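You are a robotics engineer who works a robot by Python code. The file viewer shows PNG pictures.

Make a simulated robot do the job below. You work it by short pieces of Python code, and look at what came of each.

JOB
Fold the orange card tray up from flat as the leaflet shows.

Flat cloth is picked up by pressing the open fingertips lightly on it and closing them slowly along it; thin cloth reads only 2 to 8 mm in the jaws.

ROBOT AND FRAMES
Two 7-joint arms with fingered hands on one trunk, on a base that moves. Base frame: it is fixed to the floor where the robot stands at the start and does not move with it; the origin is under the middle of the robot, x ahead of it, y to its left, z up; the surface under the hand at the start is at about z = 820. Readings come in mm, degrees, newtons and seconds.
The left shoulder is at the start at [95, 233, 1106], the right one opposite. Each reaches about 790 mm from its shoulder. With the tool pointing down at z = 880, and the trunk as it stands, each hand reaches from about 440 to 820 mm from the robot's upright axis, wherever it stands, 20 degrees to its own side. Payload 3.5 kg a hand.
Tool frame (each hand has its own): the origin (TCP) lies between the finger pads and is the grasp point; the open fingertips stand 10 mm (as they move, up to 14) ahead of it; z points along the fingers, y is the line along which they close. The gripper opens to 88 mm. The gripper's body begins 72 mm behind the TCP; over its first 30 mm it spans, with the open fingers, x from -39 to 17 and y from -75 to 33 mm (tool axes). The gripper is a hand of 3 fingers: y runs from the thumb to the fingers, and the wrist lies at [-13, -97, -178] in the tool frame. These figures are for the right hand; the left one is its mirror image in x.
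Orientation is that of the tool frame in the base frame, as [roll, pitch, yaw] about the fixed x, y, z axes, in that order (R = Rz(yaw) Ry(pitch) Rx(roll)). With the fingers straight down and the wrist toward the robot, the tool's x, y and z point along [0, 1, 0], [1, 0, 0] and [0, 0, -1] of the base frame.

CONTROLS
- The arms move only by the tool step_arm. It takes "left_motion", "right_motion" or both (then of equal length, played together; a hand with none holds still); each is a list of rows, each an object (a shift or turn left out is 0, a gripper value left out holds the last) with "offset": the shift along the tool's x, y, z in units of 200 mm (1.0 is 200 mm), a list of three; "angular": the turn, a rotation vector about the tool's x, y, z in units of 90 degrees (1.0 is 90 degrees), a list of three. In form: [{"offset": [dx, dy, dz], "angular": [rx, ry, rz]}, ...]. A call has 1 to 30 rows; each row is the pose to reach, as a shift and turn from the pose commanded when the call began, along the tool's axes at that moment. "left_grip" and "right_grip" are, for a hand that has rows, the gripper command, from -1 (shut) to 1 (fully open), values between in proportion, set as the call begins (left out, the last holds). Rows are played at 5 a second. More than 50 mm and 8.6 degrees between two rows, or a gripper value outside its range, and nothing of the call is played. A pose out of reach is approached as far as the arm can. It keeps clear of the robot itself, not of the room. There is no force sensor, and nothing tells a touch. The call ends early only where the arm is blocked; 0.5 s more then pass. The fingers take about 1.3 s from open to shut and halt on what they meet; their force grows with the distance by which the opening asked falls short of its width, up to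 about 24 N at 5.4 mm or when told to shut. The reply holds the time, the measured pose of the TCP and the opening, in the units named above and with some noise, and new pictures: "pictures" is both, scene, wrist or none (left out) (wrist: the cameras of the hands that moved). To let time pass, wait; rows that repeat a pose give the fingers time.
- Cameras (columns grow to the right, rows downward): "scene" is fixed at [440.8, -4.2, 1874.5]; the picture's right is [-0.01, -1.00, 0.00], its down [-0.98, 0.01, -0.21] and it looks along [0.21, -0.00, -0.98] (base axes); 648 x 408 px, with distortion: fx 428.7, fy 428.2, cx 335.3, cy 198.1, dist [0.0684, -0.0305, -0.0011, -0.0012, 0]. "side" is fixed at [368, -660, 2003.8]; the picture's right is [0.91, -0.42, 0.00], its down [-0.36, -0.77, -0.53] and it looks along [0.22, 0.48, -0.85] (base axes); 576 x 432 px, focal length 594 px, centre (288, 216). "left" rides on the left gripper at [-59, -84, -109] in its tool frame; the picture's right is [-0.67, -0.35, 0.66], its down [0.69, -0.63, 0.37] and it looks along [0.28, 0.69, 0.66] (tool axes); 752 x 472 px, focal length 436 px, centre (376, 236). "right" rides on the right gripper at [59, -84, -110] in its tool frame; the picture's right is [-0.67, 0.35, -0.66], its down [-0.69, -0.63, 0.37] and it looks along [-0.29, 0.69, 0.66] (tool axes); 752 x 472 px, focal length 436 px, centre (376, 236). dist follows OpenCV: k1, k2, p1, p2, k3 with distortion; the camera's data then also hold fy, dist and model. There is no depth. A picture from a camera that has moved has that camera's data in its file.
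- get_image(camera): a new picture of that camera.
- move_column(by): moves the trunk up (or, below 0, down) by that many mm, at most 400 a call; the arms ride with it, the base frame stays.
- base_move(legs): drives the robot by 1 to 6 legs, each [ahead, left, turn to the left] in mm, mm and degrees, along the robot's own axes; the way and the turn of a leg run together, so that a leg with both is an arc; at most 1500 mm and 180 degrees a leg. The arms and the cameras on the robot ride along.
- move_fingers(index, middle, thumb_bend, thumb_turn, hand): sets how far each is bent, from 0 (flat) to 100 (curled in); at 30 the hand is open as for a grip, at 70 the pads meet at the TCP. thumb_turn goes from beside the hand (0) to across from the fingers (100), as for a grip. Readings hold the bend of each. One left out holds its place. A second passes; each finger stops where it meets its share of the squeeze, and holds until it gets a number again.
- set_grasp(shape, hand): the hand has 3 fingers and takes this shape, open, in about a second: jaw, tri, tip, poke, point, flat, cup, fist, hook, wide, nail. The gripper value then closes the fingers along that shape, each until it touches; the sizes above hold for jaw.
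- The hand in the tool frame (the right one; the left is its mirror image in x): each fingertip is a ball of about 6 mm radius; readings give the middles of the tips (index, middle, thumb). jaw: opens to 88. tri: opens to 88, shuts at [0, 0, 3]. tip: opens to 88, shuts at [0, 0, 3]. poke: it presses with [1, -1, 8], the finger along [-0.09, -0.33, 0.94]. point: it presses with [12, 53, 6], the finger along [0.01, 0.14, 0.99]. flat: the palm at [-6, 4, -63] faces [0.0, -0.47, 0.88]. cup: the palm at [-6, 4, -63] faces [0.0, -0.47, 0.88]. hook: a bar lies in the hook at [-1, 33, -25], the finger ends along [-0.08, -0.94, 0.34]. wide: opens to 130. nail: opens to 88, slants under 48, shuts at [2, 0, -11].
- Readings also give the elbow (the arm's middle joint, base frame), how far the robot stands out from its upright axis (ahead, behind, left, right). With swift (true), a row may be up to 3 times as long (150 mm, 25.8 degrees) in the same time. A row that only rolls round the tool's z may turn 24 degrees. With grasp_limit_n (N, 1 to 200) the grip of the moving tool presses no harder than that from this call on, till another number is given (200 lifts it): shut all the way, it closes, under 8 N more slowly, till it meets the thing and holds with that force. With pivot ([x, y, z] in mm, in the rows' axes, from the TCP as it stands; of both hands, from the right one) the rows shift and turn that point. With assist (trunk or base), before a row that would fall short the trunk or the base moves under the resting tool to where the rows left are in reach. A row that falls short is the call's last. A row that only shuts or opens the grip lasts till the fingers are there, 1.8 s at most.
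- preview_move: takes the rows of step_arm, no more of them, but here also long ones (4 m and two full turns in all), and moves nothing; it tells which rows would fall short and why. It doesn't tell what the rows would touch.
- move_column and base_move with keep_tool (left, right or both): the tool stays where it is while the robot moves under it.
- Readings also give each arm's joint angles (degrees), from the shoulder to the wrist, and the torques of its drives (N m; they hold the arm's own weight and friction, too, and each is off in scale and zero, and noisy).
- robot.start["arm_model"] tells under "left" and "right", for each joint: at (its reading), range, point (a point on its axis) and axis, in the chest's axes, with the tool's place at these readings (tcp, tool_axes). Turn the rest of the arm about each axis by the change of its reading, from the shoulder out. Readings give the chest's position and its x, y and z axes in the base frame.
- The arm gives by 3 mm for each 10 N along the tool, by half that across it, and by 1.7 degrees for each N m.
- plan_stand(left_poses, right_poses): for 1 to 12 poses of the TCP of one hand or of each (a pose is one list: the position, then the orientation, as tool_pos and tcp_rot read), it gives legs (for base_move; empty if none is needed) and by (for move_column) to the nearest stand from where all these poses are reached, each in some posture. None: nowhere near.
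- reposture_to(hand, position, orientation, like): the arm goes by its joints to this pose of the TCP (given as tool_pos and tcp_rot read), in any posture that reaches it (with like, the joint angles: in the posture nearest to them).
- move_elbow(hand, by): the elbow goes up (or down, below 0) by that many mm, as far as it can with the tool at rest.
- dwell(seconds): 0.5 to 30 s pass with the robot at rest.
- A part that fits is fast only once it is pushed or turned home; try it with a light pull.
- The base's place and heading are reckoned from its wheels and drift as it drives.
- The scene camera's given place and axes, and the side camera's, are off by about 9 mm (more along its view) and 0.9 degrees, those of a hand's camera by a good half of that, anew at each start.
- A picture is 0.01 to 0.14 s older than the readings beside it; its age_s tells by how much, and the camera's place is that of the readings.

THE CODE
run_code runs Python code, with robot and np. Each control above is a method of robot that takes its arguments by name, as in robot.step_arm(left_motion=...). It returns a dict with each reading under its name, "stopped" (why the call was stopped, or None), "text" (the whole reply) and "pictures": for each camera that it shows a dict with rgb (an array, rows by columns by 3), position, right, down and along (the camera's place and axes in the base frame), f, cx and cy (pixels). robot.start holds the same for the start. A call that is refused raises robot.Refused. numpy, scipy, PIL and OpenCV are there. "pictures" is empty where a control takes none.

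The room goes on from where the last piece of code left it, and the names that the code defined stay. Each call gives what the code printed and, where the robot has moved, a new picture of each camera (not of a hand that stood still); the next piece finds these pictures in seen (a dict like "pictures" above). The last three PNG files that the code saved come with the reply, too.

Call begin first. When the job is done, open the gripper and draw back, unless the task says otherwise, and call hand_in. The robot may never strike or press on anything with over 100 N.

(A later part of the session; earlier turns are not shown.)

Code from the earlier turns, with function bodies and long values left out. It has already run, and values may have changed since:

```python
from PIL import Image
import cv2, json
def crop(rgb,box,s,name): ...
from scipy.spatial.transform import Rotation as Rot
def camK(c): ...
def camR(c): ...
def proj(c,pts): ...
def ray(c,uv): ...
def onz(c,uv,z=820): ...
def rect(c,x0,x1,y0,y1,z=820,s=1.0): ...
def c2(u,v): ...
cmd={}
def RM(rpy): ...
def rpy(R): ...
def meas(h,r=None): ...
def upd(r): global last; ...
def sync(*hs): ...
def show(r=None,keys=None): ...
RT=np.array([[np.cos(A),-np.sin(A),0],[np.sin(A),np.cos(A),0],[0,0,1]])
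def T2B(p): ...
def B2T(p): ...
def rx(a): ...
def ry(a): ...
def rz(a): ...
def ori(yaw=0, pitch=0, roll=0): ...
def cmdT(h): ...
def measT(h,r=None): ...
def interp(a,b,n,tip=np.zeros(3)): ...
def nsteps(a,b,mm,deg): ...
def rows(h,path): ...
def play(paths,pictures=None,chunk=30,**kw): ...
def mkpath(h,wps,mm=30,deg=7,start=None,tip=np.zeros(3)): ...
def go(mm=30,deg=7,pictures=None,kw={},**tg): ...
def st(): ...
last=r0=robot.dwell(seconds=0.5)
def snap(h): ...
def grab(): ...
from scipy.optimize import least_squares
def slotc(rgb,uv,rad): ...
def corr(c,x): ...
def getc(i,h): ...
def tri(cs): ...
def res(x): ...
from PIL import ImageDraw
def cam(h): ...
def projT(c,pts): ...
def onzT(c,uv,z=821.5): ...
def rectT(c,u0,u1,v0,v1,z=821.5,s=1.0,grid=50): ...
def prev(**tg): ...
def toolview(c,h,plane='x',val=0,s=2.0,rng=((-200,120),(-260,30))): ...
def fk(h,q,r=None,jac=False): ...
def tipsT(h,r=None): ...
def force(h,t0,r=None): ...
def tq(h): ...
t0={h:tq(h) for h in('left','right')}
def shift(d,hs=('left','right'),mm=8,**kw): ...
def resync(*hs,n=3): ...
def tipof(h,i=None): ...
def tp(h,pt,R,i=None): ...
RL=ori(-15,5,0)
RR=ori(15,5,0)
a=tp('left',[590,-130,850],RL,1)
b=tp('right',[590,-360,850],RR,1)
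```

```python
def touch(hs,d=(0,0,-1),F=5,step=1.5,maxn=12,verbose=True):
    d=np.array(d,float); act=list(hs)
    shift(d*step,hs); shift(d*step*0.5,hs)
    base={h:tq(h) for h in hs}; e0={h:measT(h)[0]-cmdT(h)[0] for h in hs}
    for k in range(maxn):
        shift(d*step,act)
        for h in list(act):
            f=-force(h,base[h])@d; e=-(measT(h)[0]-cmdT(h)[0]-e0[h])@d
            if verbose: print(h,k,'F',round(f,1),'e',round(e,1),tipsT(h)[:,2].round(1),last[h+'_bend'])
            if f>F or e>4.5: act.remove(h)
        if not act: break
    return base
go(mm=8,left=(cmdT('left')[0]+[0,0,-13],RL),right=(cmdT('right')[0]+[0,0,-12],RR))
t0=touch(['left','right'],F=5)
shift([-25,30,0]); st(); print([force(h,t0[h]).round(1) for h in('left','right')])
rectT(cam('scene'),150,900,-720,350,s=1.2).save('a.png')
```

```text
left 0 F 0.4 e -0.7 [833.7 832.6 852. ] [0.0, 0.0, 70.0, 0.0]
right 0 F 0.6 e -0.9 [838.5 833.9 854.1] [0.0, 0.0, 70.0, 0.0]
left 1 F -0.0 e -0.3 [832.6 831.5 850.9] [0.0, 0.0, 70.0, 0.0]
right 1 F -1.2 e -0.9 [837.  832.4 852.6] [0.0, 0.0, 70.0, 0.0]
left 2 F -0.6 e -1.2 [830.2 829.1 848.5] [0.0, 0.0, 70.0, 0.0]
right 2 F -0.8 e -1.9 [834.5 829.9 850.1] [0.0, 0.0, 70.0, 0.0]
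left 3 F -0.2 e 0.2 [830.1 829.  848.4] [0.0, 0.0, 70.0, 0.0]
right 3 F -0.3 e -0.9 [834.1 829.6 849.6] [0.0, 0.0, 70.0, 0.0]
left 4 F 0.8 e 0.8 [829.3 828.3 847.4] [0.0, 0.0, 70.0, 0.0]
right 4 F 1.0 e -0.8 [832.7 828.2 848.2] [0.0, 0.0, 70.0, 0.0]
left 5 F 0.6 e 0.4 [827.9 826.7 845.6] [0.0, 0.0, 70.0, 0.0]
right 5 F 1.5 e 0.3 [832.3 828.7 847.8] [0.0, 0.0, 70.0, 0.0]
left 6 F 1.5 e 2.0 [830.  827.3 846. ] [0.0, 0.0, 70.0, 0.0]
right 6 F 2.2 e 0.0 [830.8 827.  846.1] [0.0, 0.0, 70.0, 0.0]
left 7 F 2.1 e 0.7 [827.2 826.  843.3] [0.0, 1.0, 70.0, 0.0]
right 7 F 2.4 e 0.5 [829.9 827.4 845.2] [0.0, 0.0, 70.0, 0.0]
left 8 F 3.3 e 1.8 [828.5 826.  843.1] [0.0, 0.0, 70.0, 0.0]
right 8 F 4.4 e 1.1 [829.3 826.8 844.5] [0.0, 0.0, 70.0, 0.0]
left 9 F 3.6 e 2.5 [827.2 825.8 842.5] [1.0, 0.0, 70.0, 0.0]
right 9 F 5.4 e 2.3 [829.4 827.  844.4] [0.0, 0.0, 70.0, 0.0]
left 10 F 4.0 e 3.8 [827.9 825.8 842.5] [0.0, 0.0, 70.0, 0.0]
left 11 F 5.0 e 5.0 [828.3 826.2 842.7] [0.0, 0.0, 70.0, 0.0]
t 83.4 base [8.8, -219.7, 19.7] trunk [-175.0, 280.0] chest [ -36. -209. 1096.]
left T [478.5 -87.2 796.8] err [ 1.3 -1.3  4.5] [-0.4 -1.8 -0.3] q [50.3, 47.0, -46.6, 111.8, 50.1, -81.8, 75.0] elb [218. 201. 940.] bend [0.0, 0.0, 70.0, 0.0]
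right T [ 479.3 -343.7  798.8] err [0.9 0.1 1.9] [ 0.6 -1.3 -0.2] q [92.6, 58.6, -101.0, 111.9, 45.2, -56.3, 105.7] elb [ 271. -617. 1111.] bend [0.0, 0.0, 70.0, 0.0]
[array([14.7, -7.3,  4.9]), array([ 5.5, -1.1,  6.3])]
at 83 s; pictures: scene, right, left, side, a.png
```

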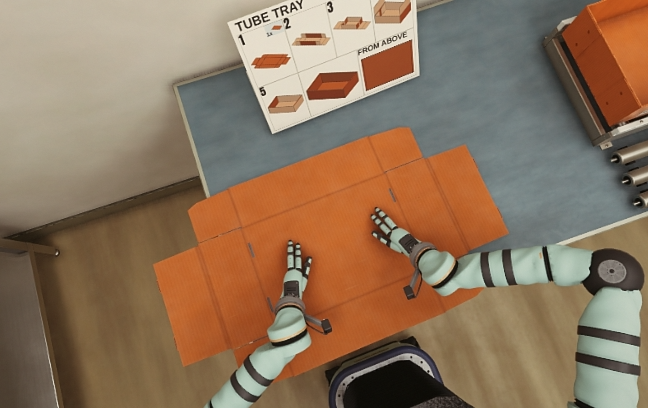

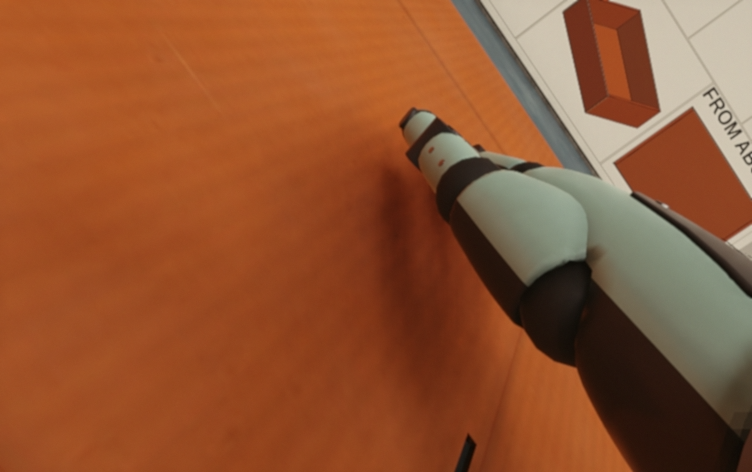

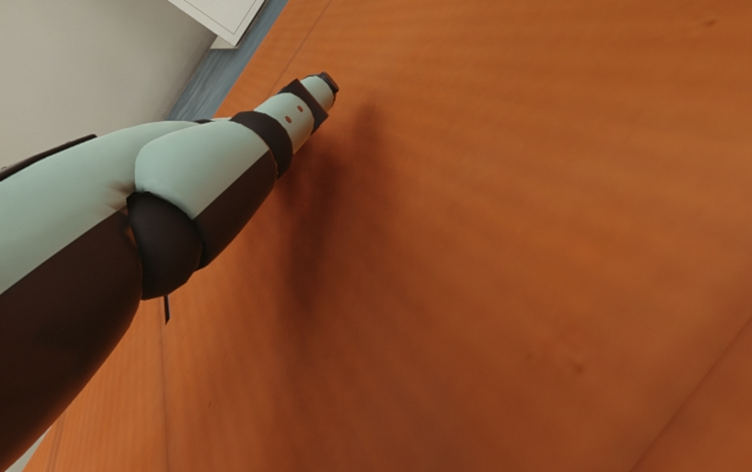

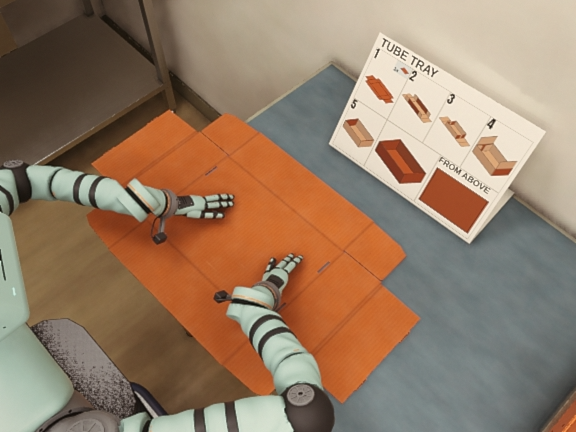

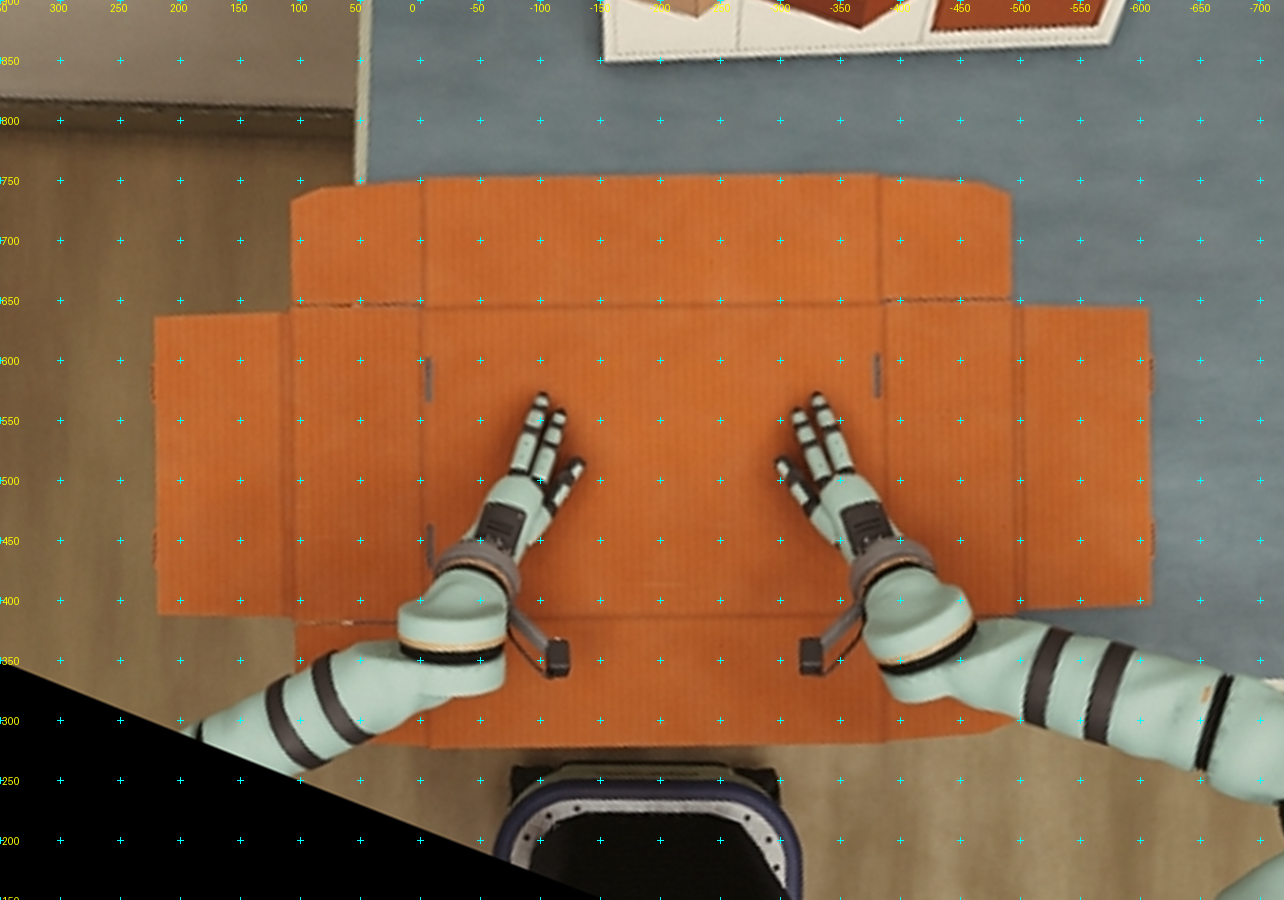

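```python
BP=np.array([515.,-194,0.6])  # blank centre u,v,yaw
Z0=821.5
def W(p,bp=None):
    bp=BP if bp is None else bp
    return np.array(p,float)@rz(bp[2]).T+[bp[0],bp[1],Z0]
SL={'FL':(69.3,186.7,0),'NL':(-69.3,186.7,0),'FR':(69.3,-186.7,0),'NR':(-69.3,-186.7,0)}
def findslots(c,ns,bp,rad=14,s=2):
    out={}
    for n in ns:
        p=W(SL[n],bp); u0,v0=int(p[0]),int(p[1])
        im=np.array(rectT(c,u0-25-rad,u0+25+rad,v0-8-rad,v0+8+rad,s=s,grid=0)).astype(np.float32)
        m=(im[...,0]-im[...,2])/(im[...,0]+im[...,2]+20)
        t=np.ones((50*s,16*s),np.float32); t[7*s:43*s,6*s:10*s]=0; t=cv2.GaussianBlur(t,(0,0),2)
        sc=cv2.matchTemplate(m,t,cv2.TM_CCOEFF_NORMED); y,x=np.unravel_index(sc.argmax(),sc.shape)
        if sc.max()>0.6: out[n]=np.array([u0+rad-(y-0.5)/s,v0+rad-(x-0.5)/s])
    return out
def fitbp(found,bp):
    f=lambda x:np.concatenate([W(SL[n],x)[:2]-p for n,p in found]+[[(x[2]-bp[2])*0.1]])
    s=least_squares(f,bp); return s.x,np.abs(s.fun).max()
for k in range(3):
    d=np.array([-24,29.,0]); shift(d)
    c=cam('scene'); f=findslots(c,SL,BP+[d[0]*.6,d[1]*.6,0],rad=22); BP,e=fitbp(list(f.items()),BP); print(list(f),BP.round(1),round(e,1))
st()
rectT(cam('scene'),150,900,-720,350,s=1.2).save('a.png')
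```

```text
['FL', 'FR'] [ 499.2 -173.9    0.5] 0.2
['FL', 'FR'] [ 480.5 -153.1    0.3] 0.2
!! off left [ 1.  -1.6  7.9] 2.0
STOPPED None ["left joints allow a turn about the tool's z of: [290.0, -60.0]", "right joints allow a turn about the tool's z of: [40.0, -190.0]"]
Traceback (most recent call last):
  File "code16", line 22, in <module>
    d=np.array([-24,29.,0]); shift(d)
                             ~~~~~^^^
  File "code12", line 3, in shift
    return go(mm=mm,**{h:(cmdT(h)[0]+np.array(d,float),cmdT(h)[1]) for h in hs},**kw)
  File "code4", line 54, in go
    return play(paths,pictures,**kw)
  File "code4", line 42, in play
    print('STOPPED',r['stopped'],[l for l in r['text'].split('\n') if not l.startswith(('left_','right_','chest','time_s','trunk t','robot x','stands'))]); sync(*paths.keys()); raise RuntimeError('move stopped')
                                                                                                                                                                                 ^^^^^^^^^^^^^^^^^^^^^^^^^^^^^^^^^^
RuntimeError: move stopped
at 88 s; pictures: scene, right, left, side
```

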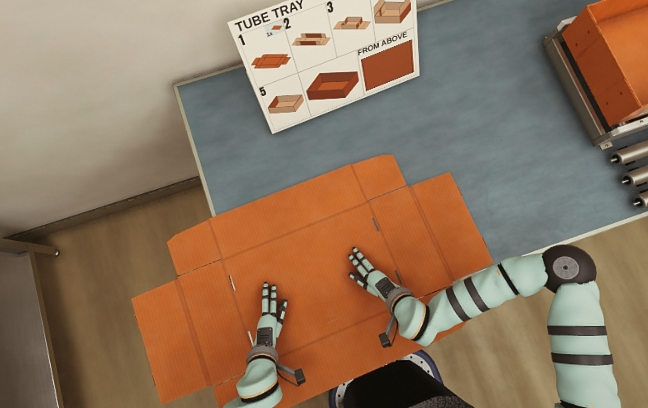

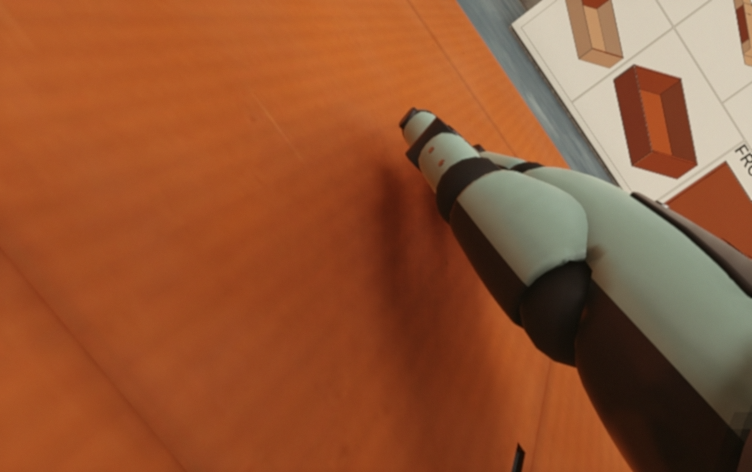

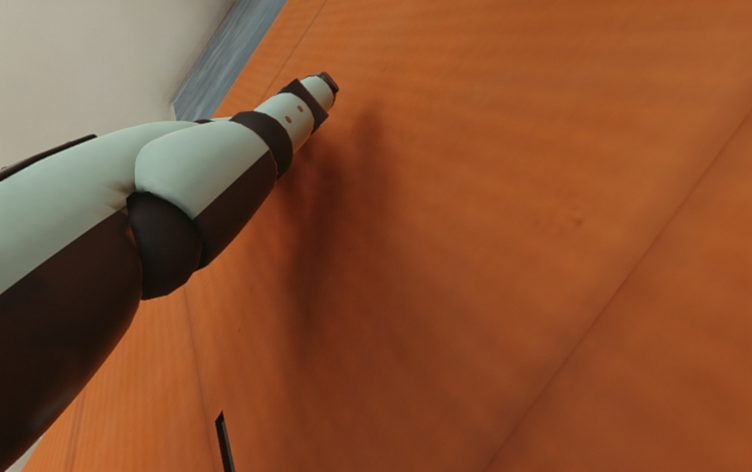

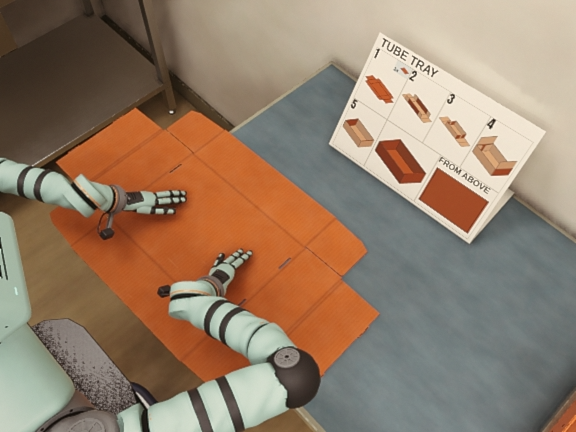

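```python
TOL=[14,6]
def play(paths,pictures=None,chunk=30,**kw):
    n=max(len(p) for p in paths.values())
    paths={h:p+[p[-1]]*(n-len(p)) for h,p in paths.items()}
    for i in range(0,n,chunk):
        args={h+'_motion':rows(h,p[i:i+chunk]) for h,p in paths.items()}
        if pictures and i+chunk>=n: args['pictures']=pictures
        r=upd(robot.step_arm(**args,**kw))
        bad=r['stopped'] is not None
        for h,p in paths.items():
            q=p[min(n,i+chunk)-1]; cmd[h]=(T2B(q[0]),RT@q[1])
            m=measT(h); e=np.linalg.norm(m[0]-q[0]); ea=np.degrees(Rot.from_matrix(m[1].T@q[1]).magnitude())
            if e>TOL[0] or ea>TOL[1]: print('!! off',h,(m[0]-q[0]).round(1),round(ea,1)); bad=True
        extra=[l for l in r['text'].split('\n') if not l.startswith(('left_','right_','chest','time_s','trunk t','robot x','stands','left joints allow','right joints allow'))]
        if extra: print(extra)
        if bad:
            print('STOPPED',r['stopped']); sync(*paths.keys()); raise RuntimeError('move stopped')
    return r
c=cam('scene'); f=findslots(c,SL,BP+[-18,21,0],rad=22); BP,e=fitbp(list(f.items()),BP); print(list(f),BP.round(1),round(e,1))
d=(np.array([443,-104])-BP[:2])*1.25; print(d)
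shift([d[0],d[1],1.0])
c=cam('scene'); f=findslots(c,SL,np.array([445,-107,BP[2]]),rad=22); BP,e=fitbp(list(f.items()),BP); print(list(f),BP.round(1),round(e,1))
st()
rectT(cam('scene'),150,900,-720,350,s=1.2).save('a.png')
```

```text
['FL', 'FR'] [ 459.7 -128.1    1.2] 0.7
[-20.89258799  30.18301147]
['FR', 'NR'] [ 447.9 -110.3    0.6] 1.0
t 89.4 base [8.8, -219.6, 19.7] trunk [-175.0, 280.0] chest [ -35. -210. 1093.]
left T [387.   28.9 800.2] err [ 1.8 -0.8 -1. ] [-0.   0.  -0.1] q [28.2, 73.6, -35.7, 132.5, 48.2, -67.0, 73.7] elb [105. 301. 997.] bend [0.0, 1.0, 70.0, 0.0]
right T [ 385.6 -226.   799.9] err [ 0.7  0.  -1.6] [-0.1  0.5 -0.1] q [93.5, 40.2, -97.7, 122.0, 54.3, -87.4, 130.2] elb [ 312. -527. 1082.] bend [0.0, 0.0, 70.0, 0.0]
at 89 s; pictures: scene, right, left, side, a.png
```

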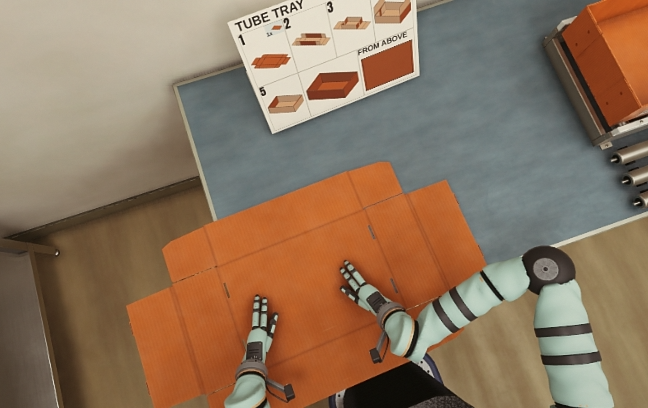

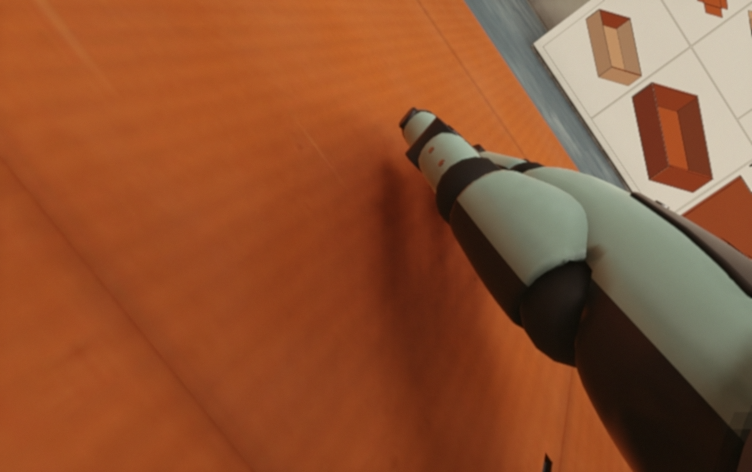

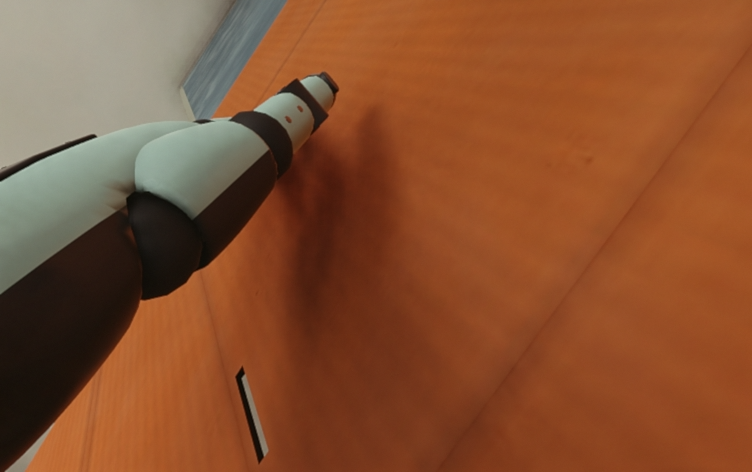

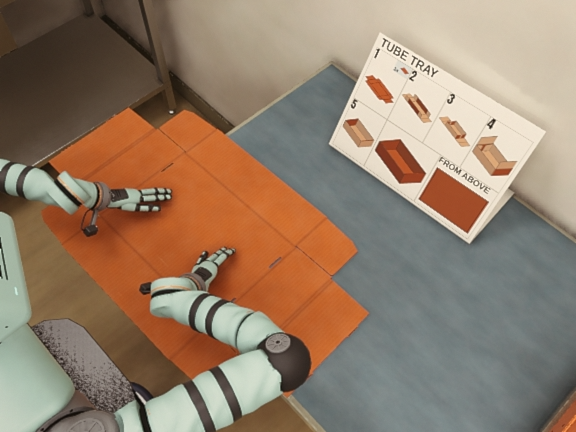

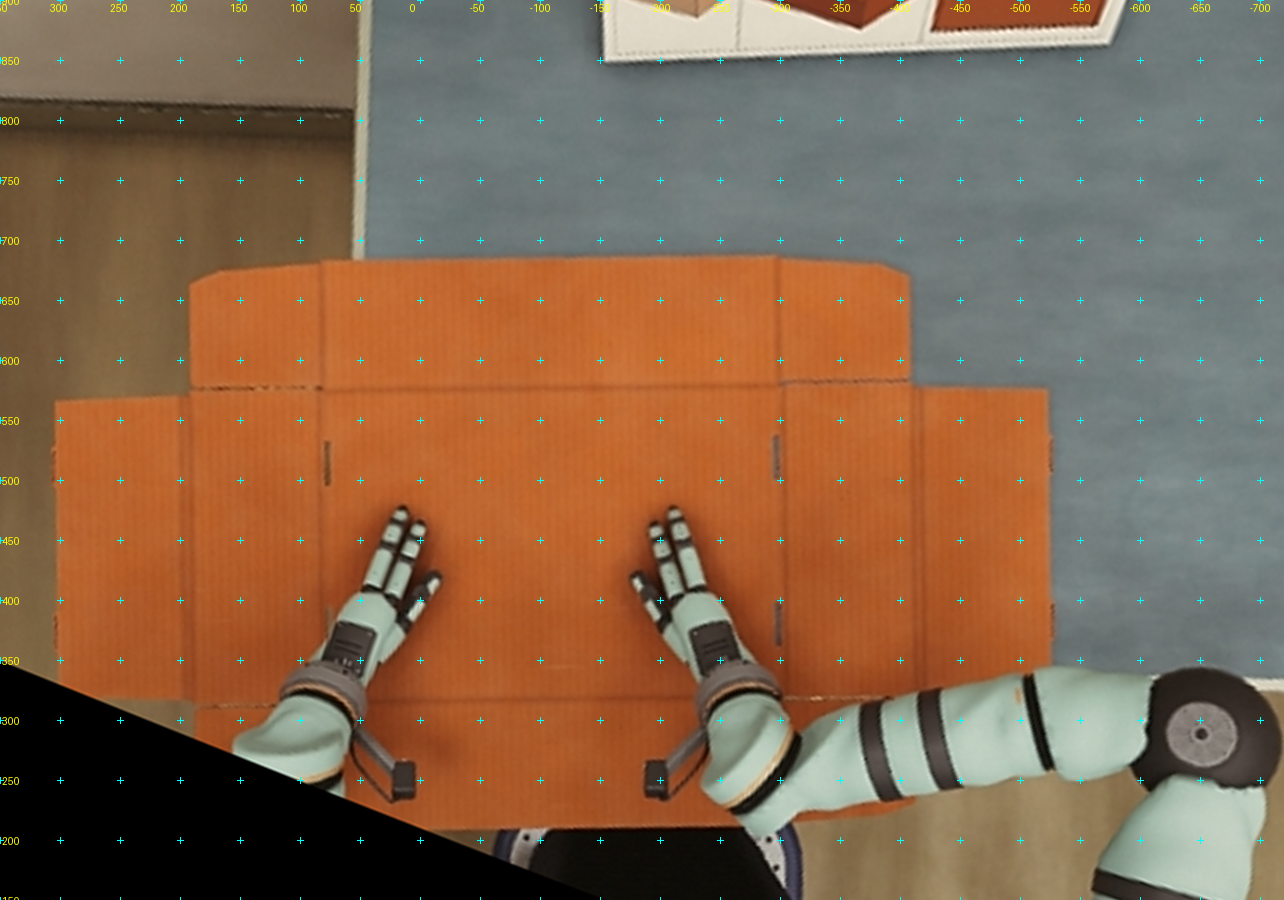

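```python
shift([0,0,25],mm=8); shift([30,0,70],mm=20)
def fingers(h,i,m,tb,tt,n=4):
    for k in range(n):
        upd(robot.move_fingers(index=i,middle=m,thumb_bend=tb,thumb_turn=tt,hand=h))
        if np.abs(np.array(last[h+'_bend'])-[i,m,tb,tt]).max()<4: break
    print(h,last[h+'_bend'],last[h+'_fingertips'])
fingers('left',20,20,0,0); fingers('left',84,86,0,0)
resync(); st()
c=cam('scene'); f=findslots(c,SL,BP,rad=12); BP,e=fitbp(list(f.items()),BP); print(list(f),BP.round(1),round(e,1))
def farpt(phi,r=90,off=8,v=184):
    a=np.radians(phi); return W([129.5+r*np.cos(a)+off*np.sin(a),v,r*np.sin(a)-off*np.cos(a)])
for pit in(0,10):
    Rh=ori(0,pit,0)
    prev(left=[tp('left',farpt(0,125,-60),Rh),tp('left',farpt(0,125,14),Rh),tp('left',farpt(0,90,14),Rh),tp('left',farpt(60),Rh),tp('left',farpt(140),Rh)])
```

```text
left [21.0, 20.0, 7.0, 0.0] [[-5.9, 61.1, -4.3], [9.5, 63.4, 0.2], [-90.5, -37.5, -74.0]]
left [84.0, 86.0, 4.0, 0.0] [[-4.6, -12.4, -20.0], [8.7, -13.3, -25.3], [-90.6, -37.5, -74.1]]
t 102.7 base [8.8, -219.6, 19.7] trunk [-175.0, 280.0] chest [ -34. -208. 1096.]
left T [416.9  30.6 888.6] err [0. 0. 0.] [-0.  -0.   0.1] q [43.2, 79.0, -32.8, 131.5, 71.7, -75.6, 72.8] elb [ 139.  303. 1046.] bend [84.0, 86.0, 4.0, 0.0]
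right T [ 417.8 -224.9  891.8] err [-0.  0.  0.] [ 0.  0. -0.] q [105.1, 46.4, -92.3, 121.4, 69.6, -82.1, 119.7] elb [ 306. -543. 1159.] bend [0.0, 0.0, 70.0, 0.0]
['FL', 'FR'] [ 443.2 -102.1    0.7] 1.2
['left hand would fall short: row 2 (row 2: the arm is stretched; short by 73.0 mm and 0.0 degrees; another posture of the arm reaches the last pose; with assist the robot looks for a place from which the rows are in reach)']
['every row is in reach']
at 103 s; pictures: scene, right, left, side
```

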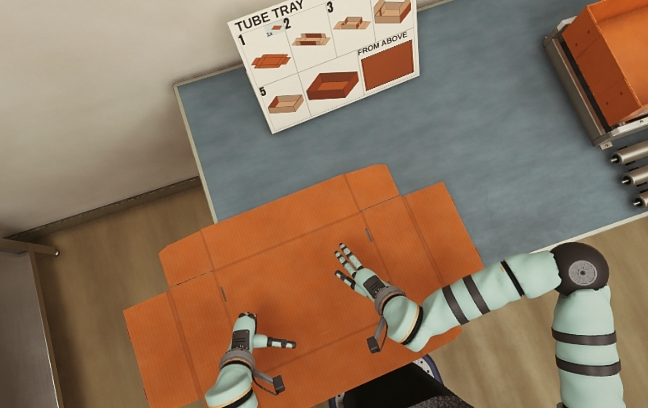

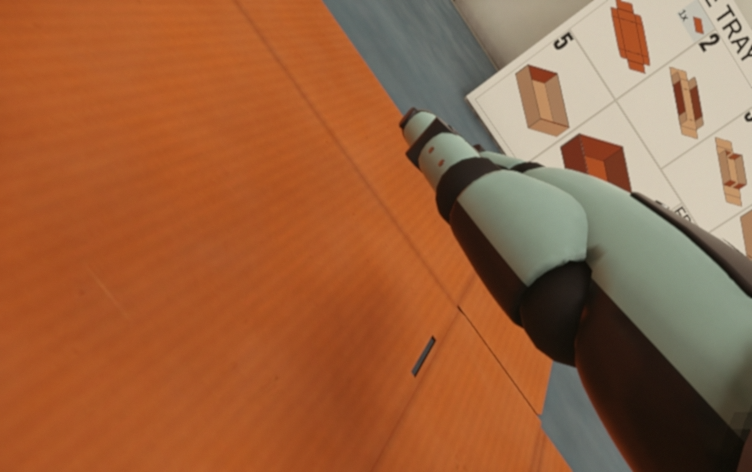

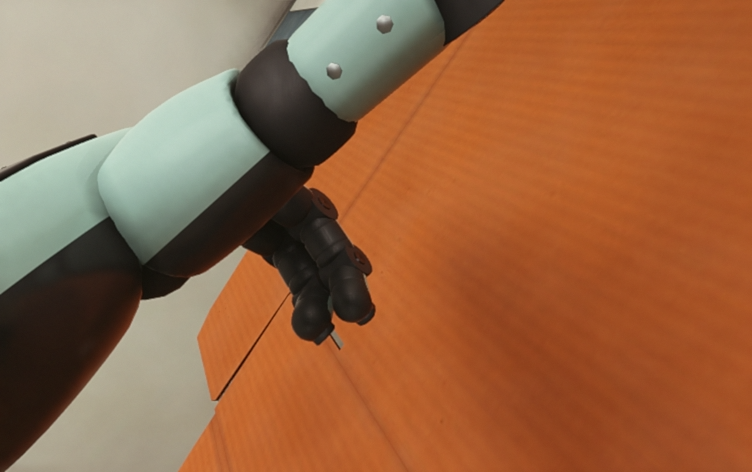

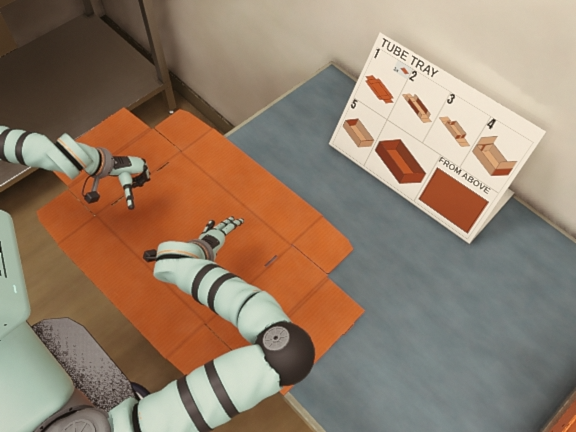

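```python
upd(robot.move_column(by=-70,keep_tool='both')); print(last['chest axes']); resync(); st()
Rh=ori(0,5,0); RR=ori(35,-10,0)
ok=prev(left=[tp('left',farpt(0,128,-60),Rh),tp('left',farpt(0,128,14),Rh),tp('left',farpt(0,90,14),Rh),tp('left',farpt(60),Rh),tp('left',farpt(140),Rh)],
     right=[tp('right',[470,-130,850],RR,1)]*4+[tp('right',[470,-130,822],RR,1)])
if ok:
    go(left=tp('left',farpt(0,128,-40),Rh),right=tp('right',[470,-130,836],RR,1)); st(); print(tipsT('left'),tipsT('right'))
rectT(cam('scene'),150,900,-720,350,s=1.2).save('a.png')
```

```text
[[0.8909, 0.3229, -0.3194], [-0.341, 0.9401, -0.0009], [0.2999, 0.1097, 0.9476]]
t 106.1 base [8.8, -219.6, 19.7] trunk [-105.0, 350.0] chest [   1. -209. 1013.]
left T [417.   29.6 889.3] err [ 0.1  0.  -0.1] [ 0.  0. -0.] q [54.2, 93.9, -22.5, 138.5, 90.7, -78.3, 76.5] elb [ 152.  310. 1039.] bend [84.0, 86.0, 3.0, 0.0]
right T [ 418.  -226.4  892.3] err [ 0.1  0.  -0.1] [-0.   0.1  0.1] q [122.4, 53.2, -86.5, 128.5, 87.0, -89.0, 121.1] elb [ 325. -546. 1125.] bend [0.0, 0.0, 70.0, 0.0]
['every row is in reach']
t 108.8 base [8.8, -219.6, 19.7] trunk [-105.0, 350.0] chest [   1. -210. 1014.]
left T [713.9  82.5 838. ] err [ 0.7 -0.5 -2.1] [ 0.4 -0.  -0. ] q [82.7, 49.7, -38.0, 58.7, 72.4, -74.7, 43.0] elb [322. 166. 963.] bend [84.0, 86.0, 2.0, 0.0]
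right T [ 389.2 -173.9  835.5] err [-1.8  0.6  0.1] [ 0.1 -0.  -0.3] q [116.0, 42.1, -84.8, 116.9, 94.6, -79.5, 93.6] elb [ 349. -507. 1088.] bend [0.0, 0.0, 70.0, 0.0]
[[699.80981346  77.77868809 856.81058976]
 [698.45131279  91.0420517  862.1047055 ]
 [669.2235205   -8.08528203 908.64616942]] [[ 452.23669376 -118.28022595  842.67235031]
 [ 468.39125357 -129.82617379  836.2918107 ]
 [ 413.87744487 -115.09222308  866.68202883]]
at 109 s; pictures: scene, right, left, side, a.png
```

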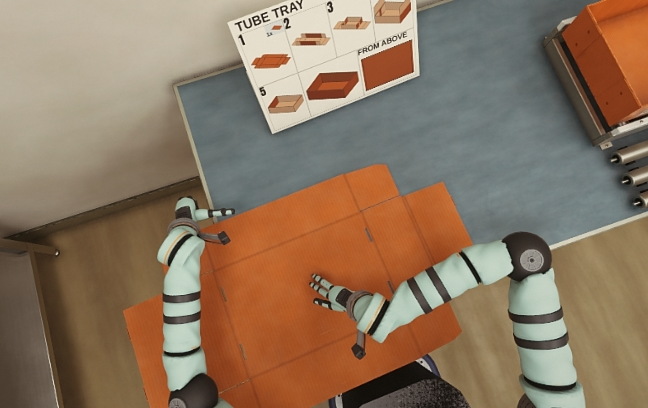

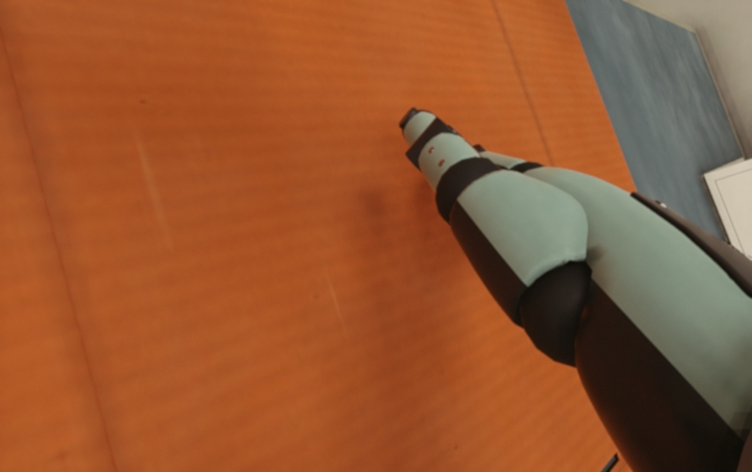

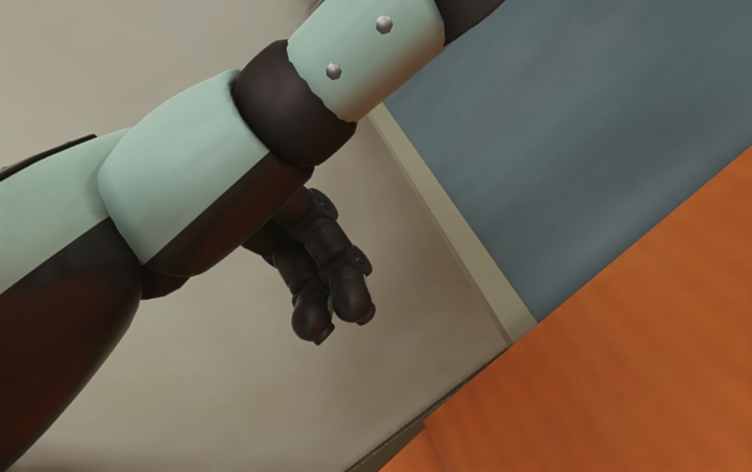

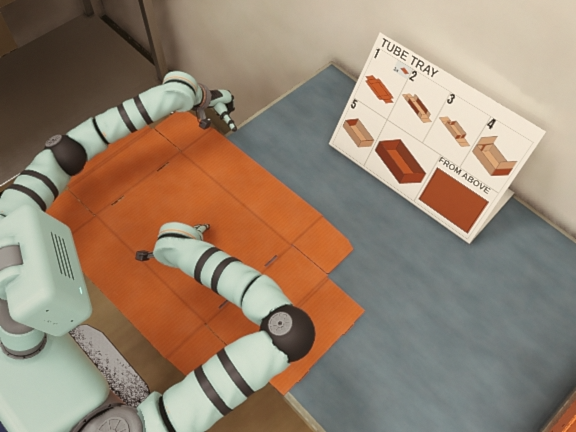

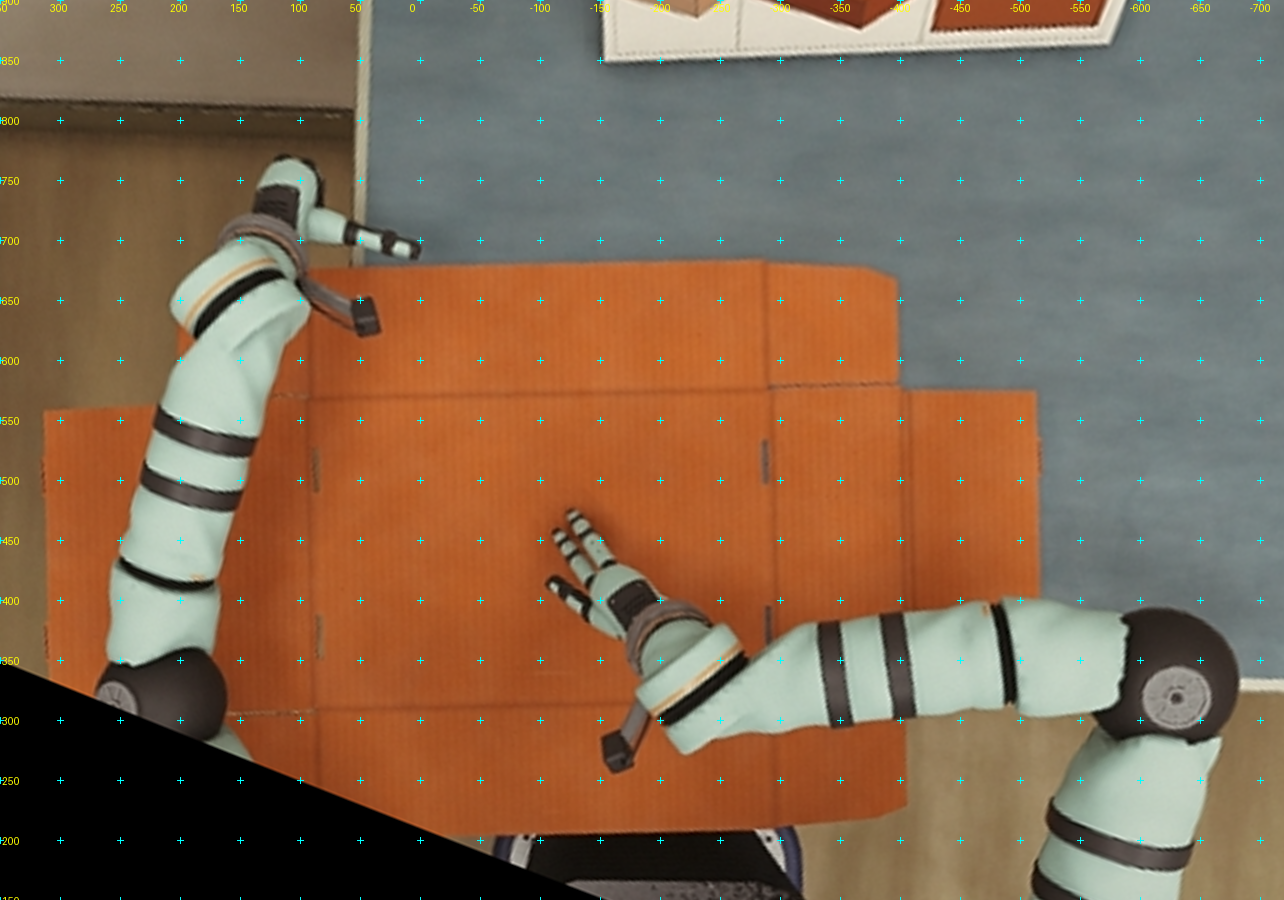

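```python
def farpt(phi,r=90,off=8,v=178):
    a=np.radians(phi); return W([129.5+r*np.cos(a)+off*np.sin(a),v,r*np.sin(a)-off*np.cos(a)])
shift([0,0,-4],['right']); t0.update(touch(['right'],F=6))
go(mm=10,left=[tp('left',farpt(0,128,14),Rh),tp('left',farpt(0,90,14),Rh)],pictures='wrist')
Image.fromarray(last['pictures']['left']['rgb']).save('a.png')
t0['left']=tq('left')
for ph in(10,20,35):
    go(mm=6,left=tp('left',farpt(ph),Rh)); print(ph,force('left',t0['left']).round(1),last['left_bend'])
st()
```

```text
right 0 F 0.4 e -0.5 [834.2 828.9 858.2] [0.0, 0.0, 70.0, 0.0]
right 1 F 2.2 e 1.2 [834.6 827.8 858.5] [0.0, 0.0, 70.0, 0.0]
right 2 F 0.3 e 0.3 [832.2 828.1 856.1] [0.0, 0.0, 70.0, 0.0]
right 3 F 2.9 e 1.9 [832.5 826.8 856.2] [0.0, 0.0, 70.0, 0.0]
right 4 F 5.5 e 2.3 [832.3 826.7 855.8] [0.0, 0.0, 70.0, 0.0]
right 5 F 7.0 e 3.1 [831.9 826.7 855.2] [0.0, 0.0, 70.0, 0.0]
10 [-5.5 -0.5 -1.7] [84.0, 86.0, 1.0, 0.0]
20 [-3.8  0.6 -2.1] [84.0, 87.0, 1.0, 0.0]
35 [-0.7  2.3 -3.7] [84.0, 89.0, 1.0, 0.0]
t 120.7 base [8.8, -219.6, 19.7] trunk [-105.0, 350.0] chest [   1. -210. 1015.]
left T [662.5  77.3 843.7] err [-0.7  0.6 -0.9] [ 0.3 -0.2  0.1] q [75.1, 57.1, -36.0, 78.5, 73.7, -81.3, 55.3] elb [293. 208. 948.] bend [84.0, 89.0, 1.0, 0.0]
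right T [ 390.9 -173.7  825. ] err [-0.2  0.8  4.9] [ 1.  -2.   0.1] q [114.2, 42.0, -85.4, 117.9, 89.6, -78.7, 94.9] elb [ 350. -507. 1077.] bend [0.0, 0.0, 70.0, 0.0]
at 121 s; pictures: scene, right, left, side, a.png
```

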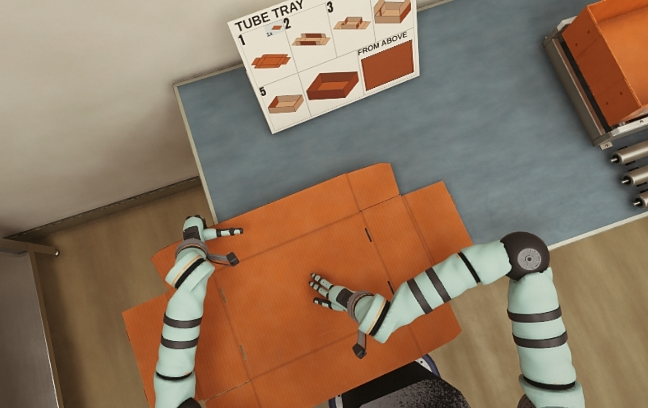

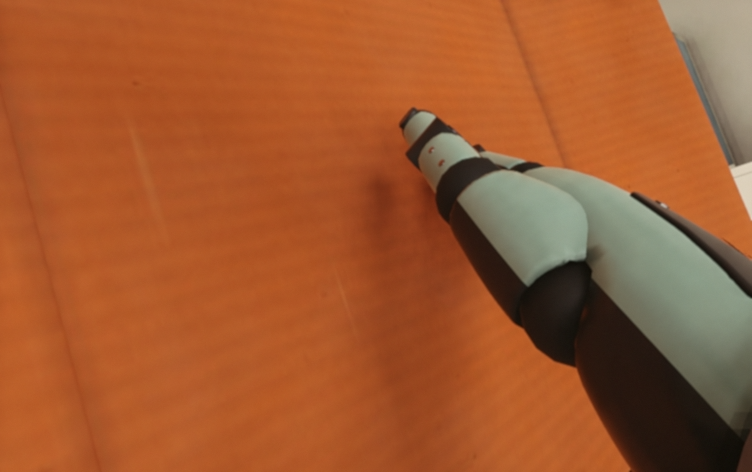

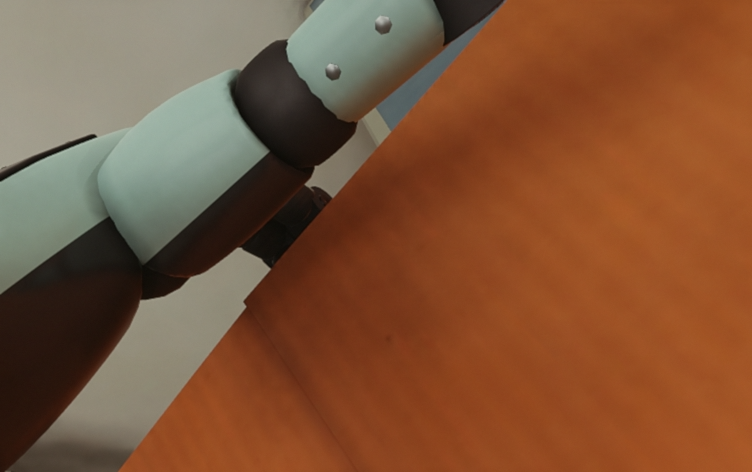

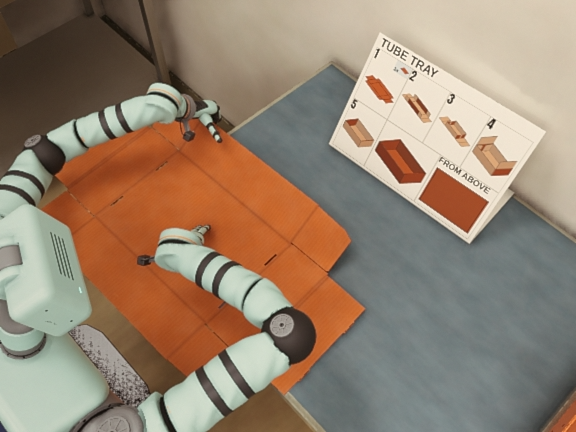

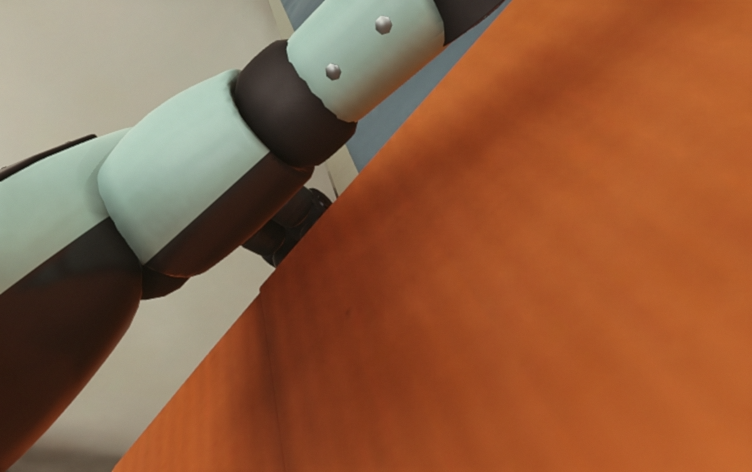

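```python
ANG=dict(F=0,N=0,FL=0,FR=0,NL=0,NR=0,L=0,L1=0,L2=0,R=0,R1=0,R2=0,tx=0,ty=0,dz=0)
def panels(bp=None,ang=None):
    bp=BP if bp is None else bp; a=dict(ANG); a.update(ang or {})
    out={}
    out['floor']=np.array([[129.5,193,0],[129.5,-193,0],[-129.5,-193,0],[-129.5,193,0]])
    for n,s in(('F',1),('N',-1)):
        p=np.radians(a[n]); d=np.array([s*np.cos(p),0,np.sin(p)]); nn=np.array([-s*np.sin(p),0,np.cos(p)]); o=np.array([s*129.5,0,0]); e=np.array([0,1.,0])
        out[n]=np.array([o+190*e,o+190*e+108.5*d,o-190*e+108.5*d,o-190*e])
        for m,t in(('L',1),('R',-1)):
            q=np.radians(a[n+m]); g=t*e*np.cos(q)+nn*np.sin(q); oo=o+t*190*e
            out[n+m]=np.array([oo+x*g+y*d for x,y in[(0,3),(106,3),(109,6),(109,90),(85,100),(0,106.5)]])
    for m,t in(('L',1),('R',-1)):
        o=np.array([0,t*193.,0]); p=0; e=np.array([1.,0,0])
        for k,ln,w in((m,108,131),(m+'1',7,126),(m+'2',106,125.5)):
            p+=np.radians(a[k]); d=np.array([0,t*np.cos(p),np.sin(p)])
            out[k]=np.array([o+w*e,o+w*e+ln*d,o-w*e+ln*d,o-w*e]); o=o+ln*d
    for n,p in SL.items(): out['s'+n]=np.array(p)+np.array([[18,2,0],[18,-2,0],[-18,-2,0],[-18,2,0]])
    Rt=rx(a['tx'])@ry(a['ty'])
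    return {k:W(v@Rt.T+[0,0,a['dz']],bp) for k,v in out.items()}
def overlay(c,bp=None,ang=None,s=3,box=None,col=(0,255,255),pts=None):
    im=Image.fromarray(c['rgb']); box=box or (0,0,im.width,im.height); im=im.crop(box); im=im.resize((int(im.width*s),int(im.height*s)),Image.BICUBIC); d=ImageDraw.Draw(im)
    for k,v in panels(bp,ang).items():
        for i in range(len(v)):
            a,b=v[i],v[(i+1)%len(v)]; n=max(2,int(np.linalg.norm(a-b)/6)); q=a+(b-a)*np.linspace(0,1,n)[:,None]
            ok=(T2B(q)-c['position'])@np.array(c['along'])>20
            for x,y in (projT(c,q[ok])+0.5-box[:2])*s if ok.any() else []: d.rectangle([x-.6,y-.6,x+.6,y+.6],fill=col)
    if pts is not None:
        for x,y in (projT(c,pts)+0.5-box[:2])*s: d.ellipse([x-3,y-3,x+3,y+3],outline=(255,0,255))
    return im
BS=(110,130,490,408); BD=(20,60,400,410)
def look(bp=None,ang=None,wrist=()):
    global CS,CD
    CS=cam('scene');CD=cam('side')
    overlay(CS,bp,ang,3.6,BS).save('a.png'); overlay(CD,bp,ang,3.4,BD).save('b.png')
    if wrist:
        ims=[np.array(overlay(cam(h),bp,ang,1.3 if len(wrist)>1 else 1.8)) for h in wrist]; Image.fromarray(np.hstack(ims)).save('c.png')
look(ang=dict(F=35),wrist=('left','right'))
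```

```text
at 121 s; pictures: a.png, b.png, c.png
```

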